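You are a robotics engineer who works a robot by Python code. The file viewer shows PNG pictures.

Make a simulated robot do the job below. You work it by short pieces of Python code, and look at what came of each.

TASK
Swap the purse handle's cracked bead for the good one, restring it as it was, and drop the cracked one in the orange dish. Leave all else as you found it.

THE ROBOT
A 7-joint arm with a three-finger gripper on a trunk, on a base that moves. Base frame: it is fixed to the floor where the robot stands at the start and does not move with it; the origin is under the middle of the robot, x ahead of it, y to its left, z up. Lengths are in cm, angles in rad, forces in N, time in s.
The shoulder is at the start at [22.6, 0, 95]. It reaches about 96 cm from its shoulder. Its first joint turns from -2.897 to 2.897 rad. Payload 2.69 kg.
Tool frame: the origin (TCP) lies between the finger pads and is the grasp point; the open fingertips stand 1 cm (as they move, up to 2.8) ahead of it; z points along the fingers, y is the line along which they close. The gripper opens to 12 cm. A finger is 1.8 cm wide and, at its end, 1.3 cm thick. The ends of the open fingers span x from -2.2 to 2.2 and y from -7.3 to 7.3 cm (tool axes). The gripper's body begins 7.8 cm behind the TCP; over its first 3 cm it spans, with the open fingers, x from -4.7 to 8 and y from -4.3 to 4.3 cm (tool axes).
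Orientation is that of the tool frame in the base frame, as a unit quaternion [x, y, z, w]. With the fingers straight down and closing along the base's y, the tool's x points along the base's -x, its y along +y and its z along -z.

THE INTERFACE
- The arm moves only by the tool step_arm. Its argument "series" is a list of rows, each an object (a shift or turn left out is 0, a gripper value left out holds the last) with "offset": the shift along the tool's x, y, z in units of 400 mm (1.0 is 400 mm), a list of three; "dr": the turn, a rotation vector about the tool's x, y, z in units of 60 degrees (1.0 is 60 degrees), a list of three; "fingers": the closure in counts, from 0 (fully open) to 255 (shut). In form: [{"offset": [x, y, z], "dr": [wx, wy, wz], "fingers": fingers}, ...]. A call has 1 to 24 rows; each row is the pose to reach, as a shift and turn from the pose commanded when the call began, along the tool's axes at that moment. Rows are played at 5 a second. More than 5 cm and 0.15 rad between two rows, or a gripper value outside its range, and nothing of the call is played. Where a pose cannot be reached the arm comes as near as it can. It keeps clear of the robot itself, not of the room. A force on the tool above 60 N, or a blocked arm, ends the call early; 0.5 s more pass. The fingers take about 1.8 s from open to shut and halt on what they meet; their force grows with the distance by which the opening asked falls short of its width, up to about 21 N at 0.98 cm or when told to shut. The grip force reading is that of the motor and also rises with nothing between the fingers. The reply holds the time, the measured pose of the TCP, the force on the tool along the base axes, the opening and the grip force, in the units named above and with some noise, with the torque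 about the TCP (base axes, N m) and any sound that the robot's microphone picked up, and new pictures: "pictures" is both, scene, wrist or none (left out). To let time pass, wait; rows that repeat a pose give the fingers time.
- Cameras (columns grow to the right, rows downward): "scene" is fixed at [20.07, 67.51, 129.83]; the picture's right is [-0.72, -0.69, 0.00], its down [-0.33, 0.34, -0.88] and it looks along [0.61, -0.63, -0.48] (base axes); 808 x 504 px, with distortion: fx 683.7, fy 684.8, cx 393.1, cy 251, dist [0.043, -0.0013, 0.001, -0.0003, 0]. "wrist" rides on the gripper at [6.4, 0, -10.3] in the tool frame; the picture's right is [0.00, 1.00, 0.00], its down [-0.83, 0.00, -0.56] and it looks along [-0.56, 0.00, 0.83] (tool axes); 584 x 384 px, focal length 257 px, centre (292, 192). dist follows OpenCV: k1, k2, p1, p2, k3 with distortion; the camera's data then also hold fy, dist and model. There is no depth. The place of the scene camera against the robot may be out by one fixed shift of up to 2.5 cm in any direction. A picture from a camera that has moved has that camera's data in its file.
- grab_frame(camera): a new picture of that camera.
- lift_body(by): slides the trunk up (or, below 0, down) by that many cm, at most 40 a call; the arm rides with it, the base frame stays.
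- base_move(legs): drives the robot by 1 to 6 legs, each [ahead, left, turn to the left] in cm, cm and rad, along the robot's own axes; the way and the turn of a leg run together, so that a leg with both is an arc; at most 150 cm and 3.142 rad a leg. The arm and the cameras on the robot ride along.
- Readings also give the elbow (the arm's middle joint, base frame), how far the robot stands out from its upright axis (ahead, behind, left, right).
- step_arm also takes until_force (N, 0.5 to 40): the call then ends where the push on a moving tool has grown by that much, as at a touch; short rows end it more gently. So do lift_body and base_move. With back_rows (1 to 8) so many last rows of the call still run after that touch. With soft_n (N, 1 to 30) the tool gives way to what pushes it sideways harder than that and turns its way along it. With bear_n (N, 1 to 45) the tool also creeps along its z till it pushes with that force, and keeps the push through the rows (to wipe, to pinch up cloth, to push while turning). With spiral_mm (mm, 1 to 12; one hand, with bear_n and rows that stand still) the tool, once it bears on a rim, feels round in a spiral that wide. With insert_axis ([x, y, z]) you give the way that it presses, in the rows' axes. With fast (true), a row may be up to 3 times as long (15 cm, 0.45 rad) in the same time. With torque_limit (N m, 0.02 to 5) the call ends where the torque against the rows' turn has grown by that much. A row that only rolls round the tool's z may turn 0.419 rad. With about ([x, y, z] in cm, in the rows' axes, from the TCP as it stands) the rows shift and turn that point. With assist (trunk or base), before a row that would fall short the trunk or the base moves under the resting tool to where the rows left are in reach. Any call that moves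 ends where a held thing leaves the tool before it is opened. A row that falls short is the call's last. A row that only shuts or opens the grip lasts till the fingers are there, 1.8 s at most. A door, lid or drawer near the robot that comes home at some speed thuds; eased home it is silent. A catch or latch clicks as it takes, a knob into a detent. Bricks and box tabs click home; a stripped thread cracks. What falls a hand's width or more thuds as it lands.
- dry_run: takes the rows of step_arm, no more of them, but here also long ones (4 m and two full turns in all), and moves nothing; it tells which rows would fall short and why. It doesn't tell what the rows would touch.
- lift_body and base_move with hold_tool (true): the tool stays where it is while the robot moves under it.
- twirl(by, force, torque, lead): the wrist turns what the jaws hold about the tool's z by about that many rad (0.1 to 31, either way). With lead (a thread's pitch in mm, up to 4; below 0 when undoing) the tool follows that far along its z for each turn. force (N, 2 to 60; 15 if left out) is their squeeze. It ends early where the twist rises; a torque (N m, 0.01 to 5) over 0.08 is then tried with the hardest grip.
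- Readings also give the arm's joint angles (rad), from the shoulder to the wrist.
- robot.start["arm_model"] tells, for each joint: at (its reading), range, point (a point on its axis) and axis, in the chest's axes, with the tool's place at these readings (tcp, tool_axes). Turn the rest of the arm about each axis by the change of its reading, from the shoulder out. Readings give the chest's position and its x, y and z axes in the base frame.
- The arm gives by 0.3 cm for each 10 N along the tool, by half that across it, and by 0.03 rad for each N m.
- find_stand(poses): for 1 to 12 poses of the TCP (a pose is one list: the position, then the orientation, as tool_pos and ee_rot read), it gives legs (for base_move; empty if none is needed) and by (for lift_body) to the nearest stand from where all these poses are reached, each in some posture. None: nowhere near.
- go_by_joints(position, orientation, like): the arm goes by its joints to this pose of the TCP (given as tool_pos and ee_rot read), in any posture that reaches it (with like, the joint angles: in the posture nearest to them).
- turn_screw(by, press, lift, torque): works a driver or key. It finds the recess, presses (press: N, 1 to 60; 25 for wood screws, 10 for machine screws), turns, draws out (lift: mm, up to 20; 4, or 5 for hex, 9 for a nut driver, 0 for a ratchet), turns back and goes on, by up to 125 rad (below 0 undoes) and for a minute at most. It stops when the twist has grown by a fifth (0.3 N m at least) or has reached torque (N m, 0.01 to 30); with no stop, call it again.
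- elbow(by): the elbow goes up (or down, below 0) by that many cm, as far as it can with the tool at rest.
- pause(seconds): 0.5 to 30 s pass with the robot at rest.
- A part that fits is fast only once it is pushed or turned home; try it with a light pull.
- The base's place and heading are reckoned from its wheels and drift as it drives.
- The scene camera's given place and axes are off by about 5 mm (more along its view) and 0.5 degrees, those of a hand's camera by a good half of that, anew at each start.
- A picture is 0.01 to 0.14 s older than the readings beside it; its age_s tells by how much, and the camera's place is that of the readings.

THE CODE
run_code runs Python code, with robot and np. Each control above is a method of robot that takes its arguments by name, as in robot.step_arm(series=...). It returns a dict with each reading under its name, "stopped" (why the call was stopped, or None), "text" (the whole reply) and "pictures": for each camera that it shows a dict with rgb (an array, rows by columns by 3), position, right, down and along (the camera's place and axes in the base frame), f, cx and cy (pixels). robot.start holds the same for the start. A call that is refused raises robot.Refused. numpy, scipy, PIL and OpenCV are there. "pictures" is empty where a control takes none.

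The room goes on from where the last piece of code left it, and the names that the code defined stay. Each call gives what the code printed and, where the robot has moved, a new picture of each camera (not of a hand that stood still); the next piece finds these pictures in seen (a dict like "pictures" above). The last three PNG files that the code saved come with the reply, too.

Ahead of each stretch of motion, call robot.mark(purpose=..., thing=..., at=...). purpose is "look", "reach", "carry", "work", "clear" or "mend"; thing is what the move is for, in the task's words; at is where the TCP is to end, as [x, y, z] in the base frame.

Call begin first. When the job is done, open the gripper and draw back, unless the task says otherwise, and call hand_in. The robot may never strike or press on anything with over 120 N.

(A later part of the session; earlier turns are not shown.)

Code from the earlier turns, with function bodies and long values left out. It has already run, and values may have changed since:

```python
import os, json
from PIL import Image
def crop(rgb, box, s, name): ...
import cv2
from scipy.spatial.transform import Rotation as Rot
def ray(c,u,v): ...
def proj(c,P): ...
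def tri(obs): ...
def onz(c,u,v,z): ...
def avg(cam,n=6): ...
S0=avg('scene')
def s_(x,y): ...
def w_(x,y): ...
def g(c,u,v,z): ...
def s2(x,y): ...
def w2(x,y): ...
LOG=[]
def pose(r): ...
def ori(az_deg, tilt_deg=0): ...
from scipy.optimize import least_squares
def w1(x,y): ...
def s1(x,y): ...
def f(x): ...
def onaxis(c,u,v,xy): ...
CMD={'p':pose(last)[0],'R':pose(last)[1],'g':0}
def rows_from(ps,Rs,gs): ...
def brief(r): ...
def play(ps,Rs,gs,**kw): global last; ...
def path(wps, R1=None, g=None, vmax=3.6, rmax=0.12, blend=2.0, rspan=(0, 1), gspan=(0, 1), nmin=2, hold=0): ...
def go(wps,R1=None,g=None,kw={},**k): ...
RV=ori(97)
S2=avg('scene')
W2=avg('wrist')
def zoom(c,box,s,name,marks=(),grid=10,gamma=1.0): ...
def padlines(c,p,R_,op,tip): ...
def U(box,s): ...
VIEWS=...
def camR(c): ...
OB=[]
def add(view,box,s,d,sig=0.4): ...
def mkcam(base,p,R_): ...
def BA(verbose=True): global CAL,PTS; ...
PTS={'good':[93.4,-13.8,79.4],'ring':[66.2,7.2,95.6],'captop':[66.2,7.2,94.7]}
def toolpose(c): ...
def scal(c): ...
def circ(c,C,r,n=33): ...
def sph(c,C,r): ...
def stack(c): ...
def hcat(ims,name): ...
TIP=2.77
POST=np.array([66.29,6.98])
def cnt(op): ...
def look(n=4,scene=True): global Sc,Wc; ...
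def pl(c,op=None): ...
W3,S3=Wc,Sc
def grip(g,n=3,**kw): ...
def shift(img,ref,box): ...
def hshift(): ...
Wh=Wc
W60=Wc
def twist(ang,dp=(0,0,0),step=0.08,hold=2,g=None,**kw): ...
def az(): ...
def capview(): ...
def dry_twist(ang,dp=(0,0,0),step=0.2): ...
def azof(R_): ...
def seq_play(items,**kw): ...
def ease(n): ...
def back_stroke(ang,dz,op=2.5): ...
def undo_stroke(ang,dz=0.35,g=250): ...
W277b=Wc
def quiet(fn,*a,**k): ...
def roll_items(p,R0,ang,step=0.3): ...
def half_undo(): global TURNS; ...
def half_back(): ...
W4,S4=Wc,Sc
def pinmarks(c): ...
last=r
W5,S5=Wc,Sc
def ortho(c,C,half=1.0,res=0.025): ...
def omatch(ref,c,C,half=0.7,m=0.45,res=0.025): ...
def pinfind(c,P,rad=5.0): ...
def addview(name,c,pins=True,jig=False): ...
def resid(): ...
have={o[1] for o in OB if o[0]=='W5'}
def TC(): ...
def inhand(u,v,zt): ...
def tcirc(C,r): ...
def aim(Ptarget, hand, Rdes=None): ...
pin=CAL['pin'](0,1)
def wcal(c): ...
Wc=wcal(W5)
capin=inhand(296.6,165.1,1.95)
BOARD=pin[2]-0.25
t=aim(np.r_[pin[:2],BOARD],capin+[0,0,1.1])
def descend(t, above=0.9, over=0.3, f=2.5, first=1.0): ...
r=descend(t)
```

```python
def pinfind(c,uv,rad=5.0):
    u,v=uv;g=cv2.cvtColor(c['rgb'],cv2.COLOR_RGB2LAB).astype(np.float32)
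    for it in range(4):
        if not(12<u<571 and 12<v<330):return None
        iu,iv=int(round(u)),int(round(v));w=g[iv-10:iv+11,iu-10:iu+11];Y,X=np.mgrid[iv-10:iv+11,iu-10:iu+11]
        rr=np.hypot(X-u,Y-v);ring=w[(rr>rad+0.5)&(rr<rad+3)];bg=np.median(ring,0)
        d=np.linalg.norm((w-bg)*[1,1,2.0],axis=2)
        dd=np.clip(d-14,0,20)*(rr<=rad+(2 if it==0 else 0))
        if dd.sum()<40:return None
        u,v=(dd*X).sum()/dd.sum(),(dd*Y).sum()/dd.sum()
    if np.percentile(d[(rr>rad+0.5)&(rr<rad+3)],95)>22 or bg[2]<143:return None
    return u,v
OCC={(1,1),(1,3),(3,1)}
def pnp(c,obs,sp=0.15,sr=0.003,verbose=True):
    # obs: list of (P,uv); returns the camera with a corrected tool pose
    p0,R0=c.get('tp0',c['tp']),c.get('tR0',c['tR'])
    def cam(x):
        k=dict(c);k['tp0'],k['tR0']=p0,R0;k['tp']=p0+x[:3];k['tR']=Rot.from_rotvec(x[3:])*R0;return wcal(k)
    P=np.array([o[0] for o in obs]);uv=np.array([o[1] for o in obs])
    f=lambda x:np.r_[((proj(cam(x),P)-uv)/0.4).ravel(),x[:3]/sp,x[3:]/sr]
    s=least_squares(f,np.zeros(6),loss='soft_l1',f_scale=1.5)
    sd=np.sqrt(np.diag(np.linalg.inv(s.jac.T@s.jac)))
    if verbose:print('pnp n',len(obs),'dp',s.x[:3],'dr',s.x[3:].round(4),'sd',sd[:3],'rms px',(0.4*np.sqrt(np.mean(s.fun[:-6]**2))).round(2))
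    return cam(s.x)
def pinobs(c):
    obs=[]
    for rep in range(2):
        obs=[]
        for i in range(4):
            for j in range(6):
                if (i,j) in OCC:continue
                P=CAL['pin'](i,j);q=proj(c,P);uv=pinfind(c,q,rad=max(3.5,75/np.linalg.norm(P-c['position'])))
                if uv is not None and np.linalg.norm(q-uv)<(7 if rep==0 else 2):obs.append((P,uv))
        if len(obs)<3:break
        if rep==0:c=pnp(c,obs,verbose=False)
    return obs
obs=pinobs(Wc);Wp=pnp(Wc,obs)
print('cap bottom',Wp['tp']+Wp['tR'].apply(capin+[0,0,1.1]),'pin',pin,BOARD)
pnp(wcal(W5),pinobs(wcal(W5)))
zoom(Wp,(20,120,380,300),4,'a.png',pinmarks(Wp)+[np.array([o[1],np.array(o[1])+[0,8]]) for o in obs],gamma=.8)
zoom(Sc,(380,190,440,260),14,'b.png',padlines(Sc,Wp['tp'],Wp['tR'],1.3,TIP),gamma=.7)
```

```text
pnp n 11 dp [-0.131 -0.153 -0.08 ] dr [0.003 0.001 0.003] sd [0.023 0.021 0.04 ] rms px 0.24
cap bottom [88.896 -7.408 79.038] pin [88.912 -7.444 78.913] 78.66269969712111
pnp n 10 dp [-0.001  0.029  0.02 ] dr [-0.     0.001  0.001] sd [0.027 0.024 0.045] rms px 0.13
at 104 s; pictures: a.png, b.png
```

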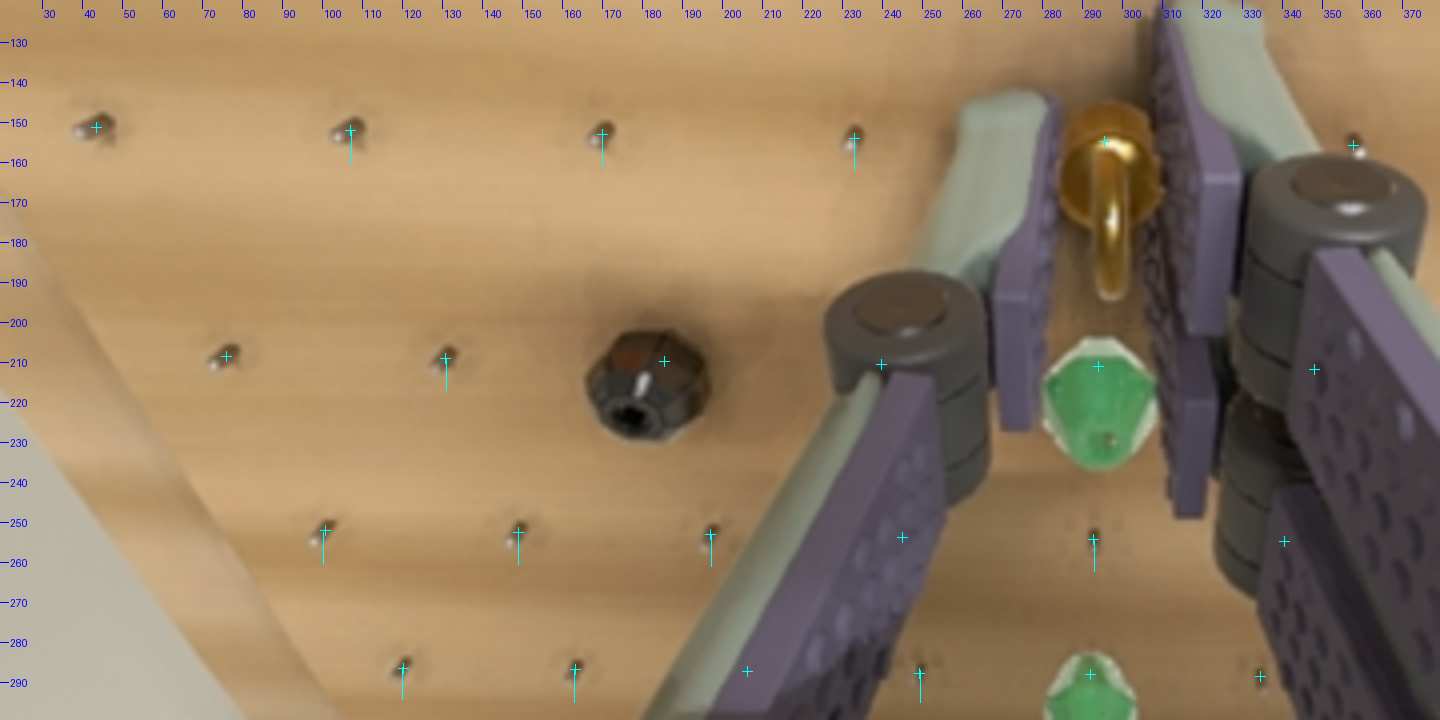

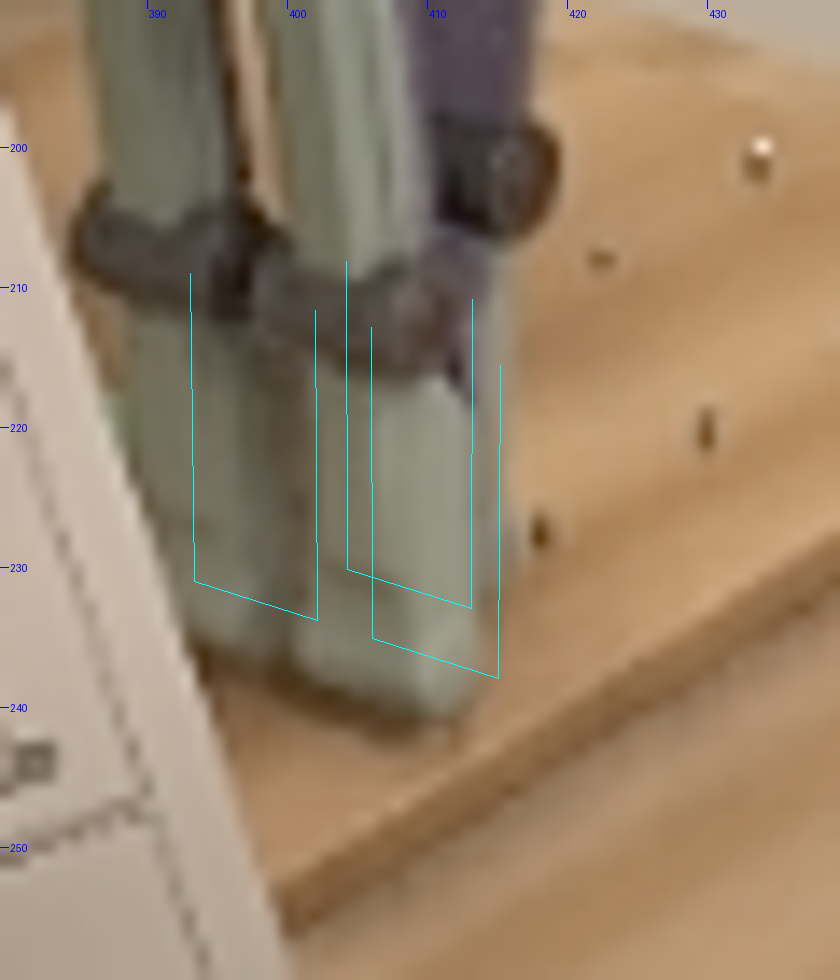

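```python
def nudge(d,n=2,hold=3,**kw):
    p0=CMD['p'].copy();ps=[p0+np.array(d)*(i+1)/n for i in range(n)];ps+=[ps[-1]]*hold
    return play(ps,[CMD['R']]*len(ps),[None]*len(ps),**kw)
def lookb(n=4,scene=False):
    global Wp
    look(n,scene);Wp=pnp(Wc,pinobs(Wc));return Wp
r=nudge([0,0,-0.2],until_force=7)
lookb(scene=True)
print('cap bottom',Wp['tp']+Wp['tR'].apply(capin+[0,0,1.1]),'pin',pin,BOARD)
hcat([zoom(Wp,(250,110,345,210),8,None,pinmarks(Wp),gamma=.8),zoom(Sc,(385,205,430,255),14,None,gamma=.7)],'a.png')
```

```text
t 104.8 pos [89.13, -7.28, 81.95] cmd [89.13 -7.36 81.95] drot [-0.002  0.006 -0.004] F [-0.7, 0.1, -0.1] T [-0.02, 0.01, 0.0] open 1.27 gf 16.6 STOP None
    ['mean force: [0.19, -0.41, -0.04]', "joints allow a turn about the tool's z of: [4.014, -2.094]"]
tool(cam) [88.99  -7.223 81.914] minus cmd [-0.14   0.137 -0.036] rot [-0.003  0.005 -0.006]
pnp n 12 dp [-0.026 -0.259 -0.081] dr [ 0.001 -0.002  0.005] sd [0.021 0.02  0.037] rms px 0.34
cap bottom [88.909 -7.435 78.783] pin [88.912 -7.444 78.913] 78.66269969712111
at 105 s; pictures: scene, wrist, a.png
```

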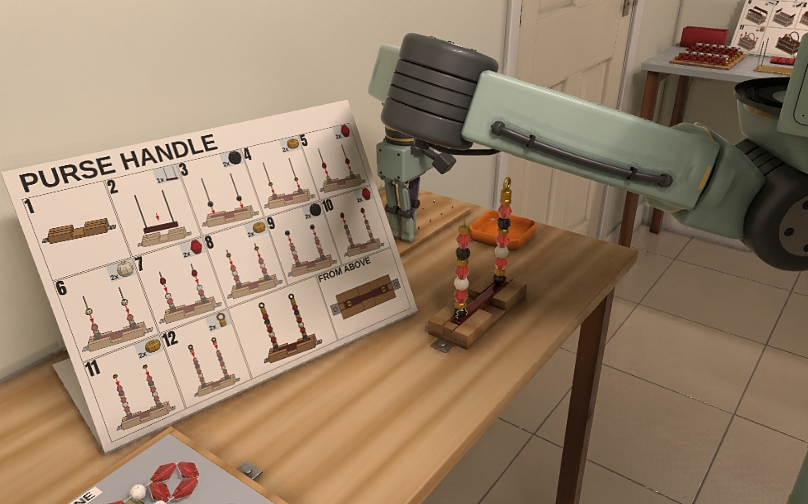

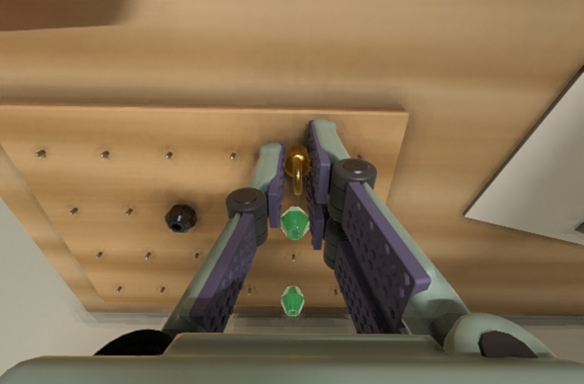

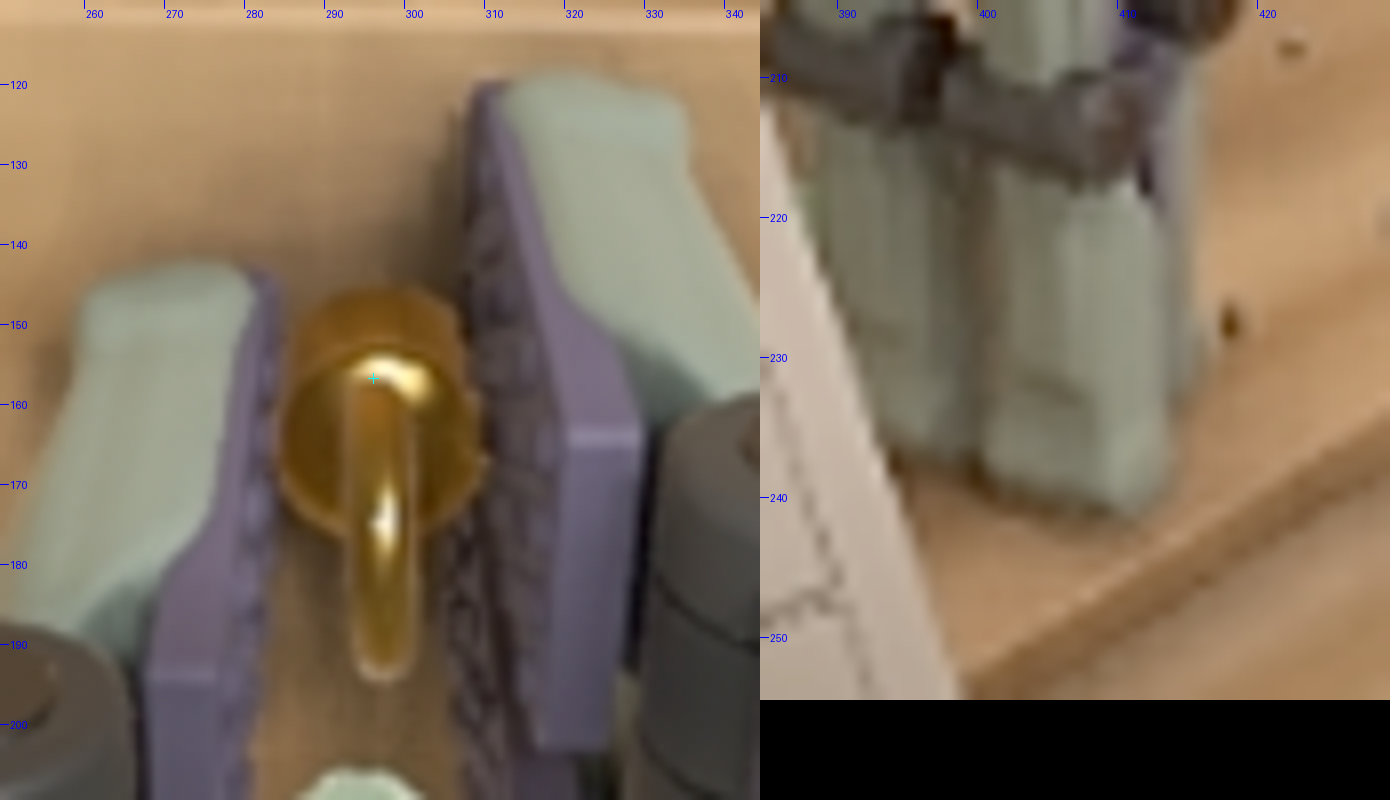

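```python
import glob
CMD['p']=np.array([89.19,-7.293,82.07])
def play(ps,Rs,gs,**kw):
    global last
    p0=CMD['p'].copy()
    r=robot.step_arm(series=rows_from(ps,Rs,gs),**kw)
    last=r
    if r['stopped'] or 'bear_n' in kw:
        import re
        m=re.search(r'row (\d+)',r['stopped'] or '');k=int(m.group(1))-1 if m else len(ps)-1;k=min(k,len(ps)-1)
        if "row's line" in (r['stopped'] or '') or not r['stopped']:
            CMD['p']=np.r_[ps[k][:2],r['tool_pos'][2]-ZOFF[0]];CMD['R']=Rs[k]
        else:
            CMD['p'],CMD['R']=pose(r)
    else:
        CMD['p']=np.array(ps[-1],float);CMD['R']=Rs[-1]
    gg=[g_ for g_ in gs if g_ is not None]
    if gg:CMD['g']=gg[-1]
    LOG.append((dict(CMD),{k:v for k,v in r.items() if k!='pictures'}))
    brief(r);return r
ZOFF=[0.0]
def brief(r):
    print('t',r['t'],'pos',r['tool_pos'],'cmd',CMD['p'].round(2),'F',r.get('mean force',r['force']),'T',r['torque'],'open',r['opening'],'gf',r['gripper_force'],'elb',r['elbow'],'STOP',r['stopped'])
    std=('t:','tool_pos','ee_rot','force:','mean force','torque:','opening','gripper_force','joint','elbow','trunk travel','robot x','stands out','chest','stopped in')
    ex=[l for l in r['text'].split('\n') if not l.startswith(std)]
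    if ex:print('   ',ex)
SCc=CAL['S']
fs=sorted(glob.glob('pics/*_scene.png'),key=lambda s:int(os.path.basename(s).split('_')[0]))
best=None
for f_ in fs[-60:]:
    im=np.array(Image.open(f_).convert('RGB'));v=im[170:215,385:440].astype(float)
    sc_=np.abs(v[...,0]-v[...,2]).mean()+v.mean()*0.3
    if best is None or sc_<best[0]:best=(sc_,f_,im)
c=scal({'rgb':best[2]});E=np.array([63.27,18.47,104.61])
zoom(c,(340,20,560,260),4,'a.png',[proj(c,E),circ(c,E+[0,0,4],5),circ(c,E-[0,0,4],5)],grid=20)
c=scal(S0);p,R_=np.array([46.55,17.68,104.14]),Rot.from_quat([0,1,0,0])
box=lambda x0,x1,y,z0,z1:proj(c,p+R_.apply([[x0,y,z0],[x1,y,z0],[x1,y,z1],[x0,y,z1],[x0,y,z0]]))
zoom(c,(505,40,700,230),5,'b.png',[box(-4.7,4,4.3,-7.8,-10.8),box(-3.5,3.5,4.3,-7.8,-14)],grid=20)
```

```text
at 105 s; pictures: a.png, b.png
```

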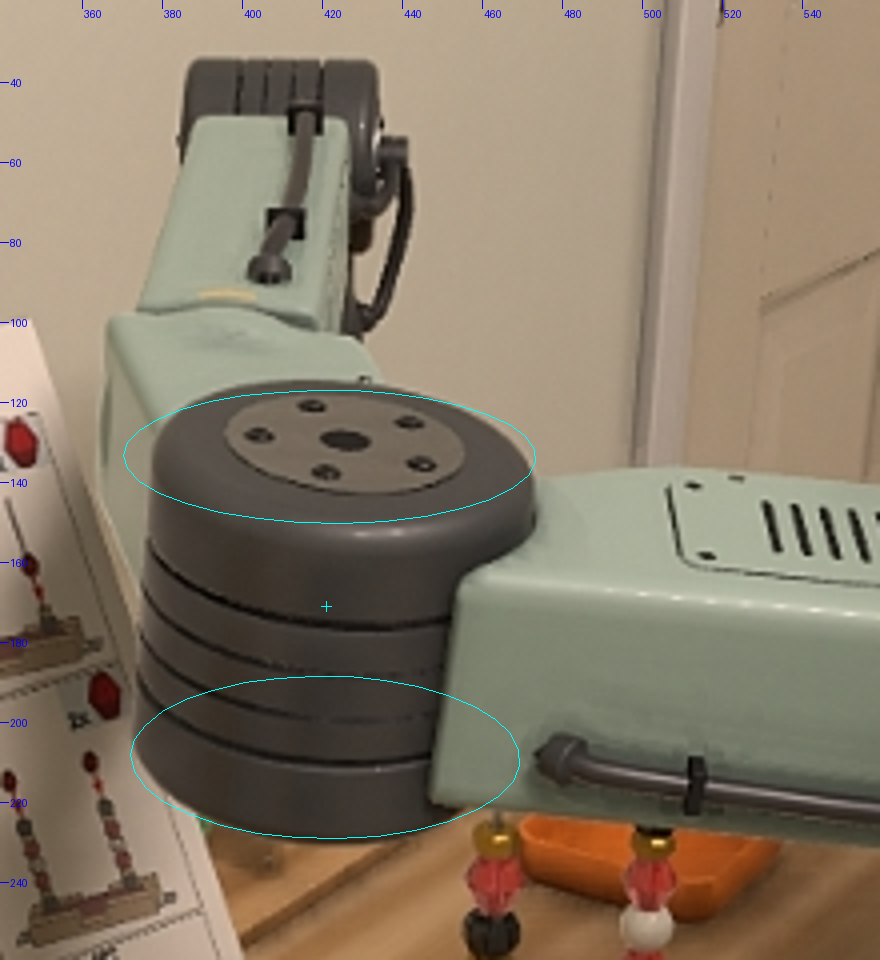

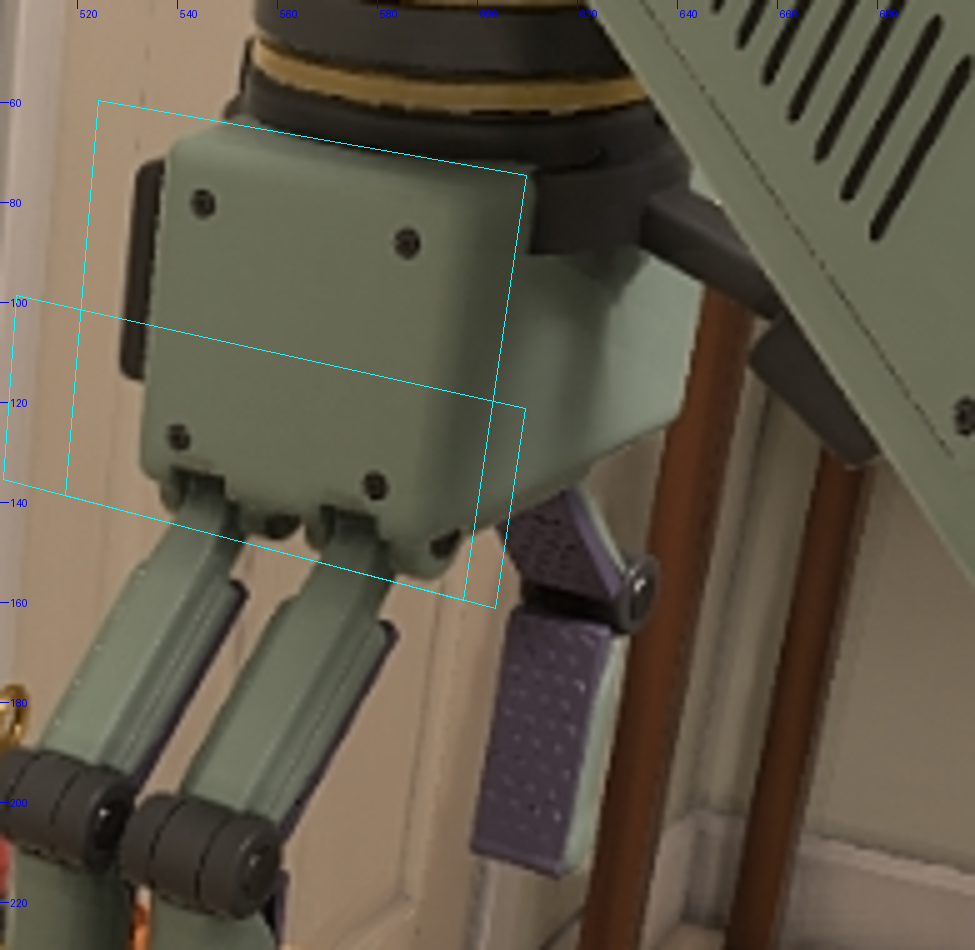

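```python
PARK={'cap':dict(pin=(0,1),cmd=CMD['p'].copy()-[0,0,0.05],R=CMD['R'],true=Wp['tp'].copy())}
OCC.add((0,1))
robot.mark(purpose='clear',thing="purse handle's end cap",at=list(CMD['p']+[0,0,4]))
p=CMD['p']-[0,0,0.05]
seq_play([(p,CMD['R'],None),(p,CMD['R'],cnt(2.4))])
Wrel=wcal(avg('wrist',2))
PC=np.array([66.40,6.86])   # post, in commanded coordinates
robot.mark(purpose='reach',thing='top gold spacer bead',at=[*PC,97.6])
pp=path([p+[0,0,9],[82,-3.2,98.5],np.r_[PC,100.5],np.r_[PC,97.6]],RV,blend=[4,6,2.5],vmax=3.8,rmax=0.13,rspan=(0.13,0.9))
print(len(pp[0]))
r=play(*pp)
look()
a=zoom(Wrel,(260,125,335,205),7,None,gamma=.8);b=zoom(Wc,(265,110,330,190),7,None,[circ(Wc,np.r_[POST,93.27],.65)],gamma=.8);c=zoom(Sc,(440,185,490,255),8,None,gamma=.7)
hcat([a,b,c],'a.png')
```

```text
t 105.7 pos [89.13, -7.28, 81.95] cmd [89.19 -7.29 82.02] F [-0.1, 0.5, 0.3] T [-0.02, 0.01, -0.01] open 2.39 gf 0.1 elb [62.66, 16.51, 112.33] STOP None
22
t 110.5 pos [66.38, 6.87, 97.5] cmd [66.4   6.86 97.6 ] F [-0.7, -0.4, 0.1] T [0.02, 0.0, 0.02] open 2.39 gf 0.1 elb [39.23, 28.46, 112.07] STOP None
tool(cam) [66.335  7.091 97.602] minus cmd [-0.065  0.231  0.002] rot [ 0.     0.008 -0.002]
at 111 s; pictures: scene, wrist, a.png
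```

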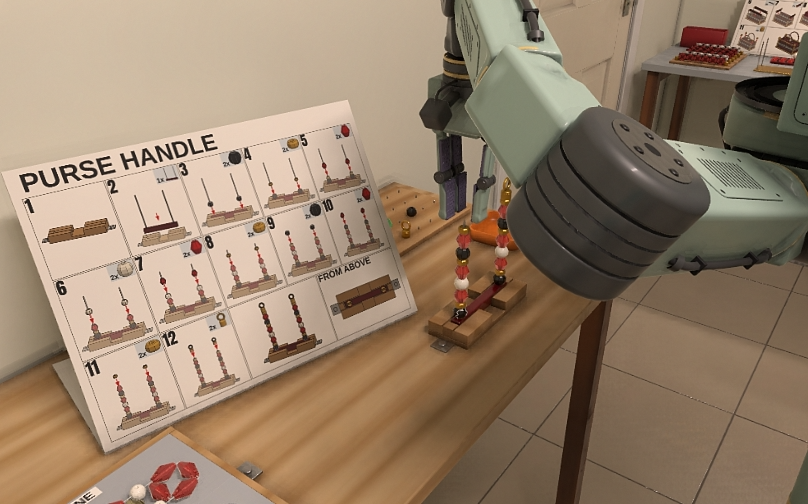

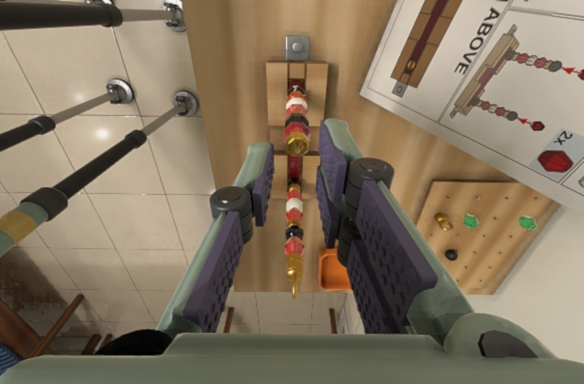

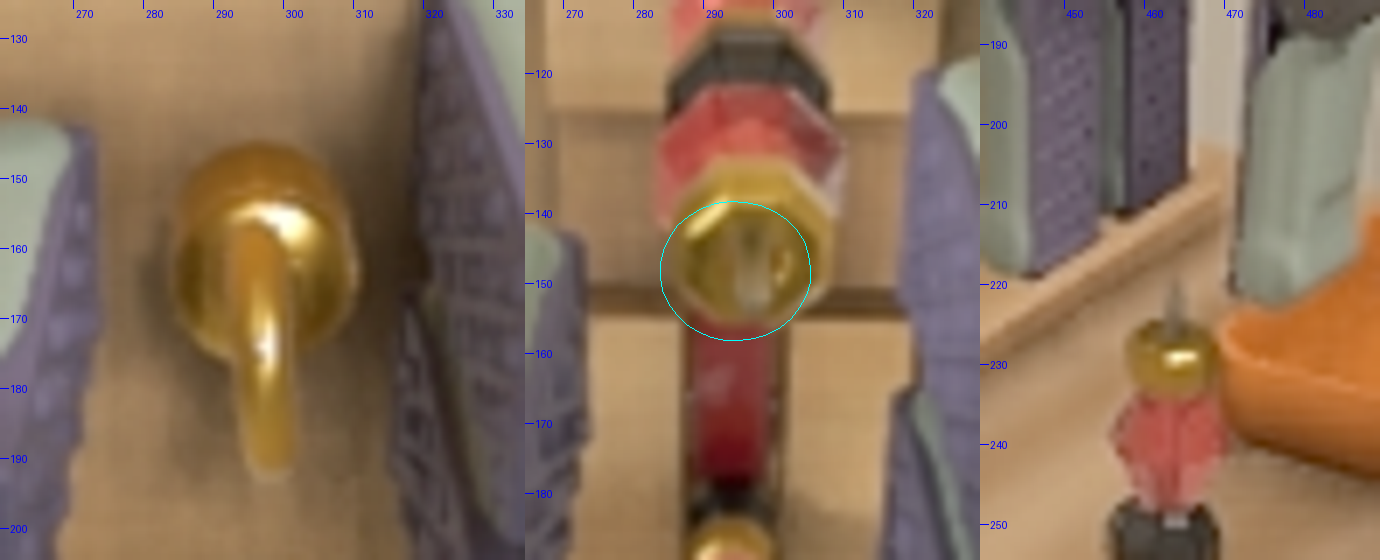

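```python
REFJ=[dict(CAL['cams']['W3'],rgb=W3['rgb']),dict(CAL['cams']['W2'],rgb=W2['rgb'])]
def jigobs(c):
    obs=[]
    for k in ['A','B','C','D','E','F','screw']:
        uv=proj(c,PTS[k])
        if not(15<uv[0]<570 and 15<uv[1]<330):continue
        d,mx=max([omatch(ref,c,PTS[k]) for ref in REFJ],key=lambda t:t[1])
        if mx>0.82 and np.abs(d).max()<0.43: obs.append((PTS[k],proj(c,PTS[k]+np.r_[d,0])))
    return obs
def lookp(n=4,scene=True):
    global Wp
    look(n,scene);Wp=pnp(Wc,jigobs(Wc)+pinobs(Wc),sp=0.12);print('true',Wp['tp'],'true-cmd',Wp['tp']-CMD['p']);return Wp
Wp=pnp(Wc,jigobs(Wc)+pinobs(Wc),sp=0.12);print('true',Wp['tp'],'true-cmd',Wp['tp']-CMD['p'])
ZC=dict(b1=80.92,g1=82.12,r1=83.5,w=85.35,r2=87.16,g2=88.52,b2=89.75,r3=91.53,g3=92.9)
def octa(c,C,r,a0=7.0,axis=None):
    a=np.radians(a0+22.5+45*np.arange(9));return proj(c,np.array(C)+r/np.cos(np.pi/8)*np.c_[np.cos(a),np.sin(a),0*a])
PROF={'g':[(-.38,.55),(-.2,.68),(.2,.68),(.38,.55)],'r':[(-.98,.36),(0,.82),(.98,.36)],'b':[(-.82,.36),(-.35,.78),(.35,.78),(.82,.36)],'w':[(-.87,.36),(-.38,.82),(.38,.82),(.87,.36)]}
def model(c,C,kind,a0=7.0):
    return [octa(c,np.array(C)+[0,0,dz],r,a0) for dz,r in PROF[kind[0]][1:]]+[circ(c,np.array(C)+[0,0,PROF[kind[0]][-1][0]],.2)]
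P=onz(Wp,296.7,145.6,ZC['g3']+.38);print(P, 'scene',onaxis(Sc,463.6,224.5,P[:2]))
C=np.r_[P[:2],ZC['g3']]
hcat([zoom(Wp,(275,115,320,165),13,None,model(Wp,C,'g')+[proj(Wp,np.r_[P[:2],94.1])]),zoom(Sc,(450,215,478,262),14,None,model(Sc,C,'g')+model(Sc,np.r_[P[:2],ZC['r3']],'r')+[proj(Sc,np.r_[P[:2],94.1])],gamma=.7)],'a.png')
print('in tool',Wp['tR'].inv().apply(C-Wp['tp']))
```

```text
pnp n 16 dp [-0.018 -0.161 -0.081] dr [-0.002  0.002 -0.003] sd [0.042 0.046 0.071] rms px 0.19
true [66.318  6.93  97.521] true-cmd [-0.082  0.07  -0.079]
[66.361  7.054 93.28 ] scene [66.327  7.028 93.563]
in tool [0.119 0.101 4.62 ]
at 111 s; pictures: a.png
```

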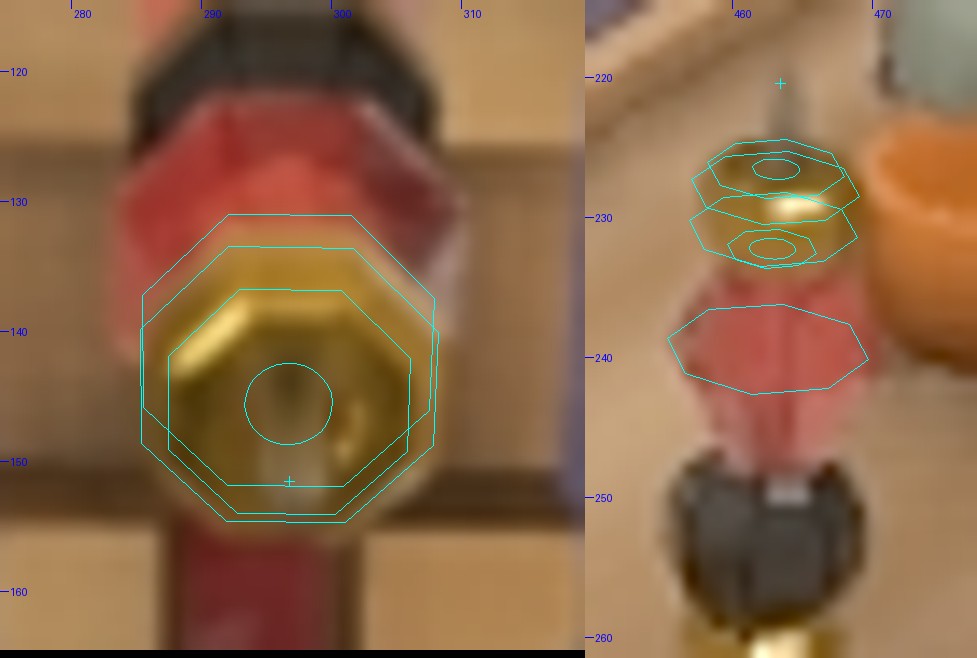

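```python
DT=dict(g=0.28,r=0.45,b=0.45,w=0.45)   # fingertips this far below the bead's centre
WID=dict(g=1.26,r=1.56,b=1.5,w=1.58)
HH=dict(g=.38,r=.98,b=.82,w=.87)
def pick(C,kind,force=0.38,dt=None,yoff=0.055):
    # C: true centre of the bead; uses the last fitted pose Wp
    dt=DT[kind[0]] if dt is None else dt
    hand=np.array([0,yoff,TIP-dt]);t=CMD['p']+(np.array(C)-(Wp['tp']+Wp['tR'].apply(hand)))
    p0=CMD['p'].copy();n=max(3,int(np.ceil(abs(t[2]-p0[2])/0.9))+1)
    it=[(np.r_[p0[:2]+(t[:2]-p0[:2])*min(1,(i+1)/2),p0[2]+(t[2]-p0[2])*s],CMD['R'],None) for i,s in enumerate(ease(n))]
    it+=[(t,CMD['R'],None),(t,CMD['R'],cnt(WID[kind[0]]-force)),(t,CMD['R'],None),(t,CMD['R'],None)]
    return seq_play(it),hand
POSTT=np.array([66.38,6.98]);TOP=94.2
robot.mark(purpose='reach',thing='top gold spacer bead',at=[*POSTT,95.4])
r,hand=pick(np.r_[POSTT,ZC['g3']],'g')
Wg=wcal(avg('wrist',3));Sg=scal(avg('scene',3));GRIP={'g3':dict(cmd=CMD['p'].copy())}
def hmodel(hand,kind,a0=0): 
    c=TC();k=dict(c);F=np.diag([1,-1,-1.]) # flip so that "up" is +z for the model
    for n in ('position','right','down','along'):k[n]=F@c[n]
    return model(k,F@np.array(hand),kind,a0)
hcat([zoom(Wg,(272,130,322,185),11,None,hmodel(hand,'g'),gamma=.8),zoom(Sg,(440,200,485,260),10,None,gamma=.7)],'a.png')
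```

```text
t 112.8 pos [66.37, 6.83, 95.41] cmd [66.43  6.91 95.47] F [-0.02, -0.07, 0.46] T [0.0, 0.04, -0.02] open 1.28 gf 9.4 elb [39.0, 28.86, 111.14] STOP None
at 113 s; pictures: scene, wrist, a.png
```

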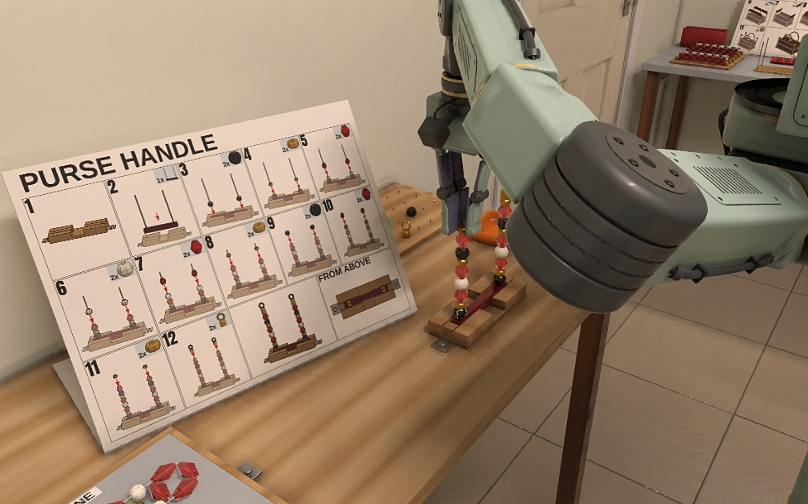

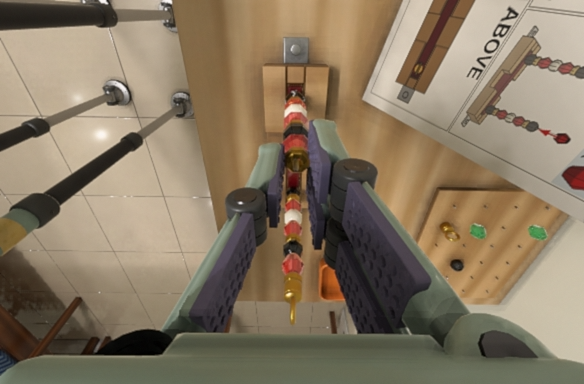

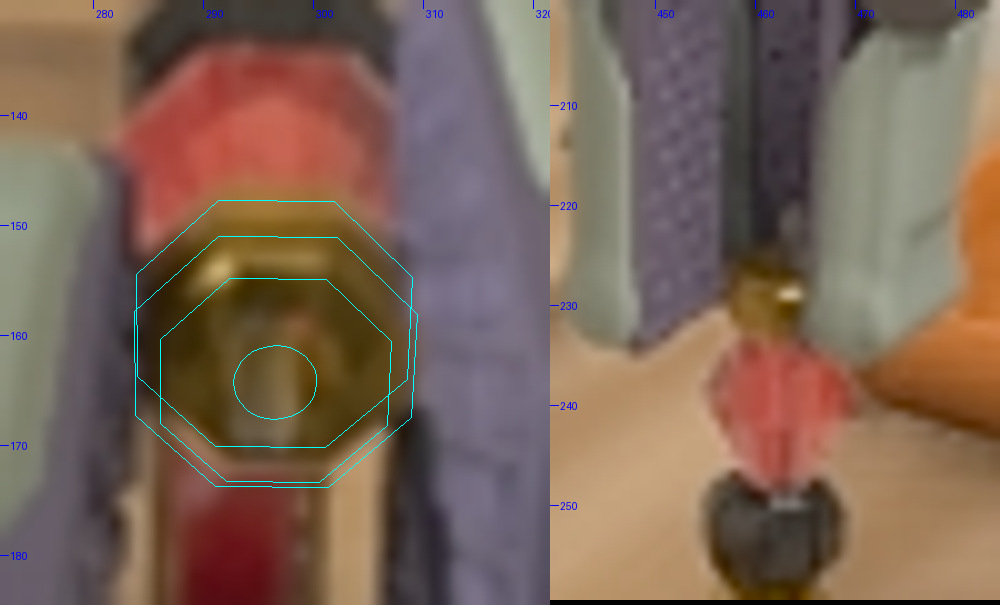

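```python
Wq=pnp(Wg,jigobs(Wg)+pinobs(Wg),sp=0.12);print('true',Wq['tp'],'true-cmd',Wq['tp']-CMD['p'],(Wq['tR']*CMD['R'].inv()).as_rotvec(),(Wp['tR']*CMD['R'].inv()).as_rotvec())
print('scene shift of white, black',shift(Sg,S4,(451,272,470,292)),shift(Sg,S4,(453,244,471,262)),'hover',shift(Sc,S4,(453,244,471,262)))
print('finger shift hover->grip',shift(Sg,Sc,(438,200,456,222)) if False else '')
W3q=pnp(wcal(W3),jigobs(wcal(W3))+pinobs(wcal(W3)),sp=0.12)
hcat([zoom(Sc,(432,175,492,250),9,None,padlines(Sc,Wp['tp'],Wp['tR'],2.39,TIP),gamma=.7),zoom(Sg,(432,175,492,250),9,None,padlines(Sg,Wq['tp'],Wq['tR'],1.28,TIP),gamma=.7)],'a.png')
```

```text
pnp n 18 dp [ 0.013 -0.187 -0.066] dr [-0.     0.003 -0.001] sd [0.039 0.039 0.067] rms px 0.22
true [66.474  6.962 95.563] true-cmd [0.043 0.055 0.093] [-0.001  0.01  -0.005] [-0.001  0.009 -0.005]
scene shift of white, black (array([-0.25 , -0.125]), 0.99) (array([-0.625, -0.375]), 0.97) hover (array([0., 0.]), 1.0)
finger shift hover->grip 
pnp n 19 dp [0.04 0.01 0.02] dr [ 0.002  0.001 -0.001] sd [0.033 0.042 0.056] rms px 0.13
at 113 s; pictures: a.png
```

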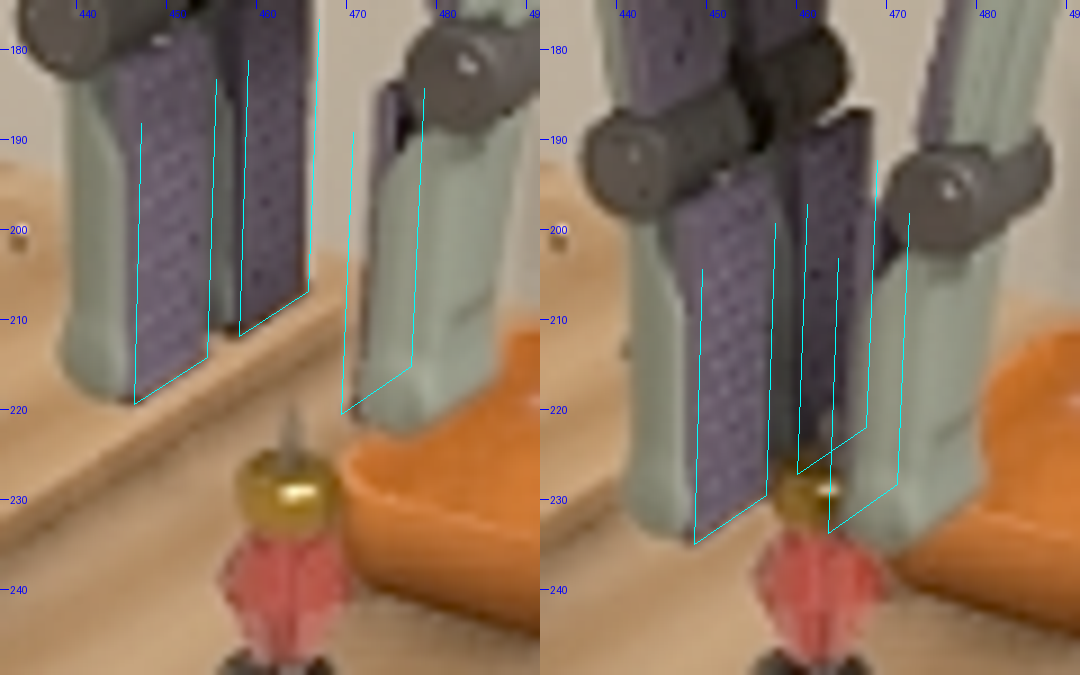

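```python
BOFF=np.array([-0.23,-0.19,-0.24])
PINTOP=79.15;BOARD=78.70
def lift_off(hand,kind,dxy=(0,0)):
    z=TOP+1.3+HH[kind[0]]+hand[2]
    p=CMD['p']+np.r_[dxy,0];n=max(4,int(np.ceil((z-p[2])/1.1))+1)
    return seq_play([(np.r_[p[:2],p[2]+(z-p[2])*s],CMD['R'],None) for s in ease(n)])
def to_pin(ij,hand,kind,gap=1.1,R1=None):
    R1=CMD['R'] if R1 is None else R1
    pin=CAL['pin'](*ij);hov=np.r_[pin[:2],PINTOP+gap+HH[kind[0]]]-R1.apply(hand)-BOFF
    z=CMD['p'][2]
    return go([[79,-1.5,z+0.3],np.r_[hov[:2],hov[2]+9],hov],R1,blend=[6,5],vmax=3.9,hold=1)
hand=np.array([0.03,0.055,2.65])
robot.mark(purpose='carry',thing='top gold spacer bead',at=list(CAL['pin'](0,2)+[0,0,2.8]))
r=lift_off(hand,'g',(-0.06,0))
Sc=scal(avg('scene',2));hshift();Wl=wcal(avg('wrist',2))
assert abs(shift(Sc,S2,(451,272,470,292))[0][1])<1.2 and r['opening']>1.1
r=to_pin((0,2),hand,'g')
lookb();print('true-cmd',Wp['tp']-CMD['p'])
hcat([zoom(Wl,(272,115,322,185),9,None,hmodel(hand,'g'),gamma=.8),zoom(Wp,(262,85,332,185),7,None,hmodel(hand,'g')+pinmarks(Wp),gamma=.8)],'a.png')
```

```text
t 114.1 pos [66.46, 7.04, 98.5] cmd [66.37  6.91 98.53] F [0.3, -0.1, 0.4] T [-0.03, 0.0, 0.0] open 1.28 gf 9.0 elb [39.15, 28.45, 111.94] STOP None
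near white px [0.125 0.5  ] 0.98 far white px [0.25  0.125] 0.99 (7 px per cm up)
t 117.2 pos [89.31, -10.83, 83.41] cmd [ 89.49 -10.77  83.52] F [0.1, 0.9, 1.0] T [0.02, 0.03, -0.02] open 1.28 gf 9.1 elb [65.07, 16.0, 108.62] STOP None
tool(cam) [ 89.391 -10.808  83.362] minus cmd [-0.102 -0.034 -0.158] rot [ 0.001  0.006 -0.003]
pnp n 10 dp [-0.137 -0.161 -0.074] dr [-0.001 -0.     0.003] sd [0.022 0.023 0.032] rms px 0.24
true-cmd [-0.24  -0.195 -0.232]
at 117 s; pictures: scene, wrist, a.png
```

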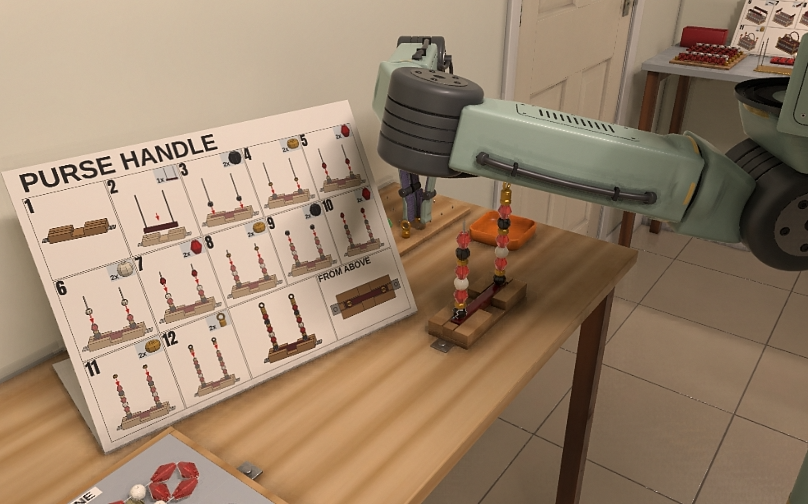

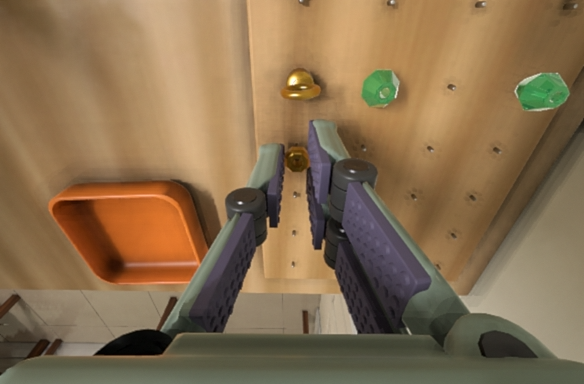

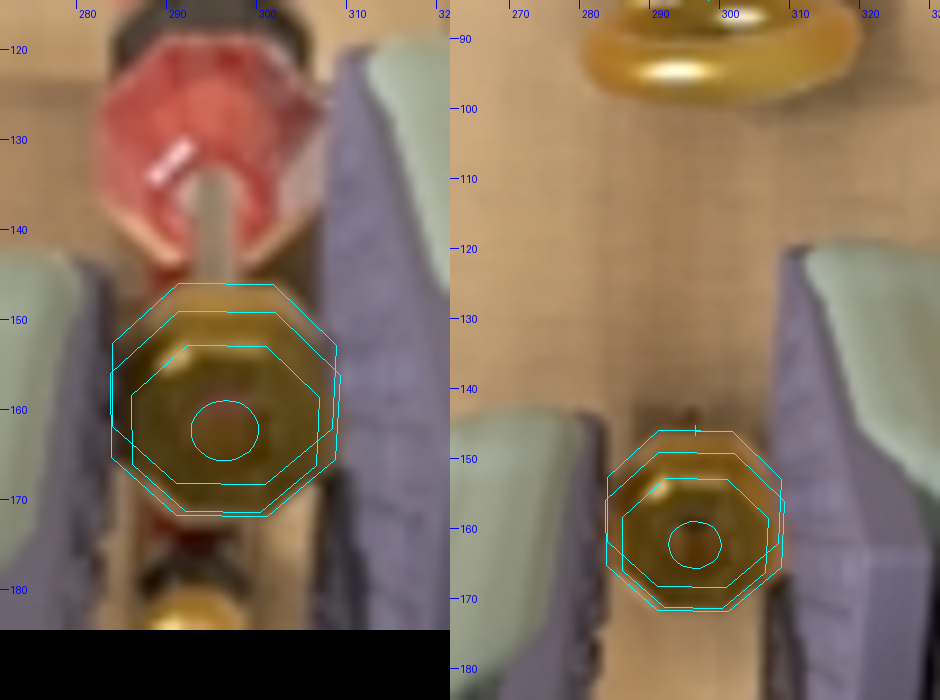

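```python
OPEN=dict(g=2.3,r=2.55,b=2.5,w=2.55)
def place(name,ij,hand,clear=0.04):
    kind=name;pin=CAL['pin'](*ij)
    C=np.r_[pin[:2],BOARD+HH[kind[0]]+clear];t=CMD['p']+(C-(Wp['tp']+Wp['tR'].apply(hand)))
    p0=CMD['p'].copy();print('correction',t-p0)
    zs=[0.25,0.5,0.68,0.82,0.93,1,1,1]
    it=[(np.r_[p0[:2]+(t[:2]-p0[:2])*min(1,(i+1)/2),p0[2]+(t[2]-p0[2])*s],CMD['R'],None) for i,s in enumerate(zs)]
    ZOFF[0]=-0.12
    r=seq_play(it,until_force=4)
    lookb();B=Wp['tp']+Wp['tR'].apply(hand);e=B-C;print('bead minus target',e)
    ok=abs(e[2])<0.17 and np.hypot(*e[:2])<0.17 and not r['stopped']
    PARK[name]=dict(pin=ij,cmd=CMD['p'].copy(),R=CMD['R'],true=Wp['tp'].copy(),hand=np.array(hand))
    return ok
def release(name):
    global Wrel
    robot.mark(purpose='clear',thing=NAMES[name],at=list(CMD['p']))
    seq_play([(CMD['p'],CMD['R'],cnt(OPEN[name[0]]))]);OCC.add(PARK[name]['pin'])
    Wrel=wcal(avg('wrist',3))
NAMES=dict(g3='top gold spacer bead',r3='top red bead',b2='upper black bead',g2='middle gold spacer bead',r2='middle red bead',w='white bead',r1='lower red bead',g1='lower gold spacer bead',b1='cracked bead',bg='good bead',cap="purse handle's end cap")
def back_to_post(name,above=1.6):
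    zg=ZC[name]-DT[name[0]]+TIP
    robot.mark(purpose='reach',thing=NAMES[name],at=[*POSTT,zg])
    p=CMD['p'];zt=TOP+TIP+1.6
    if zg+above>zt-2.0:
        return go([p+[0,0,10],[79,-1.5,zt+1.2],np.r_[PC,zt+1.2],np.r_[PC,zg+above]],RV,g=cnt(OPEN[name[0]]),blend=[5,6,2],vmax=3.9,hold=1)
    return go([p+[0,0,10],[79,-1.5,zt+1.2],np.r_[PC,zt+1.0],np.r_[PC,zg+above]],RV,g=cnt(OPEN[name[0]]),blend=[5,6,2.2],vmax=3.9,hold=1)
def hull_pts(c,C,kind,a0,sc=1.0):
    P=np.vstack([octa(c,np.array(C)+[0,0,dz],r*sc,a0)[:8] for dz,r in PROF[kind[0]]]).astype(np.float32)
    return cv2.convexHull(P)[:,0]
def fitbead(c,C0,kind,a0=7.0,rng=0.3,free_a=False):
    lab=cv2.GaussianBlur(cv2.cvtColor(c['rgb'],cv2.COLOR_RGB2LAB).astype(np.float32)*[1,1.6,1.6],(0,0),0.6).astype(np.float32)
    def score(x):
        h=hull_pts(c,np.array(C0)+[x[0],x[1],0],kind,a0+x[2]);S=[];N=[]
        for a,b in zip(h,np.roll(h,-1,0)):
            L=np.linalg.norm(b-a)
            if L<1e-3:continue
            n=np.array([b[1]-a[1],a[0]-b[0]])/L;k=max(1,int(round(L*1.5)))
            for t in (np.arange(k)+.5)/k:S.append(a+(b-a)*t);N.append(n)
        S,N=np.array(S,np.float32),np.array(N,np.float32)
        f=lambda Q:cv2.remap(lab,Q[None,:,0].copy(),Q[None,:,1].copy(),cv2.INTER_LINEAR)[0]
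        return np.mean(np.sqrt(np.linalg.norm(f(S+0.9*N)-f(S-0.9*N),axis=1)))
    best=max(((score([x,y,a]),x,y,a) for x in np.arange(-rng,rng+.01,.05) for y in np.arange(-rng,rng+.01,.05) for a in ((-18,-9,0,9,18) if free_a else (0,))))
    from scipy.optimize import minimize
    s=minimize(lambda x:-score([x[0],x[1],x[2]*100]),[best[1],best[2],best[3]/100],method='Nelder-Mead',options=dict(initial_simplex=np.array([best[1],best[2],best[3]/100])+np.r_[[np.zeros(3)],np.eye(3)*.03],xatol=.003,fatol=.003))
    return np.array(C0)+[s.x[0],s.x[1],0],a0+s.x[2]*100,-s.fun
def survey(name):
    global Cfit
    lookp();Cfit,a0,sc_=fitbead(Wp,np.r_[POSTT,ZC[name]],name)
    print('bead',Cfit,'angle',round(a0,1),'score',round(sc_,2),'in tool',Wp['tR'].inv().apply(Cfit-Wp['tp']))
    hshift()
    return zoom(Wp,(268,118,326,200),8,None,model(Wp,Cfit,name,a0)+[proj(Wp,np.r_[Cfit[:2],TOP-.1])],gamma=.8)
ok=place('g3',(0,2),hand)
ims=[zoom(Wp,(268,118,326,200),8,None,pinmarks(Wp),gamma=.8)]
if ok:
    release('g3');ims.append(zoom(Wrel,(268,118,326,200),8,None,gamma=.8))
    back_to_post('r3');ims.append(survey('r3'))
hcat(ims,'a.png')
```

```text
correction [ 0.026  0.005 -1.518]
t 119.0 pos [89.44, -10.79, 81.97] cmd [ 89.52 -10.77  82.  ] F [-0.22, 0.27, 1.58] T [0.01, 0.0, -0.01] open 1.28 gf 8.9 elb [64.72, 15.61, 107.86] STOP None
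tool(cam) [ 89.352 -10.784  82.026] minus cmd [-0.167 -0.015  0.023] rot [-0.     0.007 -0.002]
pnp n 7 dp [-0.035 -0.15  -0.133] dr [ 0.001 -0.     0.003] sd [0.024 0.021 0.031] rms px 0.27
bead minus target [0.036 0.032 0.122]
t 119.8 pos [89.44, -10.94, 81.9] cmd [ 89.52 -10.77  82.  ] F [0.07, -0.21, 0.4] T [0.0, -0.01, 0.0] open 2.26 gf 0.0 elb [64.98, 15.79, 108.1] STOP None
t 123.7 pos [66.34, 6.9, 95.32] cmd [66.4   6.86 95.45] F [0.4, 0.4, 0.0] T [-0.01, 0.03, 0.0] open 2.53 gf 0.0 elb [38.74, 28.71, 110.96] STOP None
tool(cam) [66.353  6.967 95.394] minus cmd [-0.047  0.107 -0.056] rot [ 0.007  0.004 -0.003]
pnp n 16 dp [-0.014 -0.029 -0.069] dr [-0.     0.002 -0.002] sd [0.037 0.04  0.068] rms px 0.55
true [66.339  6.938 95.325] true-cmd [-0.061  0.078 -0.125]
bead [66.351  7.1   91.53 ] angle 6.9 score 4.86 in tool [0.131 0.052 3.796]
near white px [0.125 0.5  ] 0.98 far white px [0.25  0.125] 0.99 (7 px per cm up)
at 124 s; pictures: scene, wrist, a.png
```

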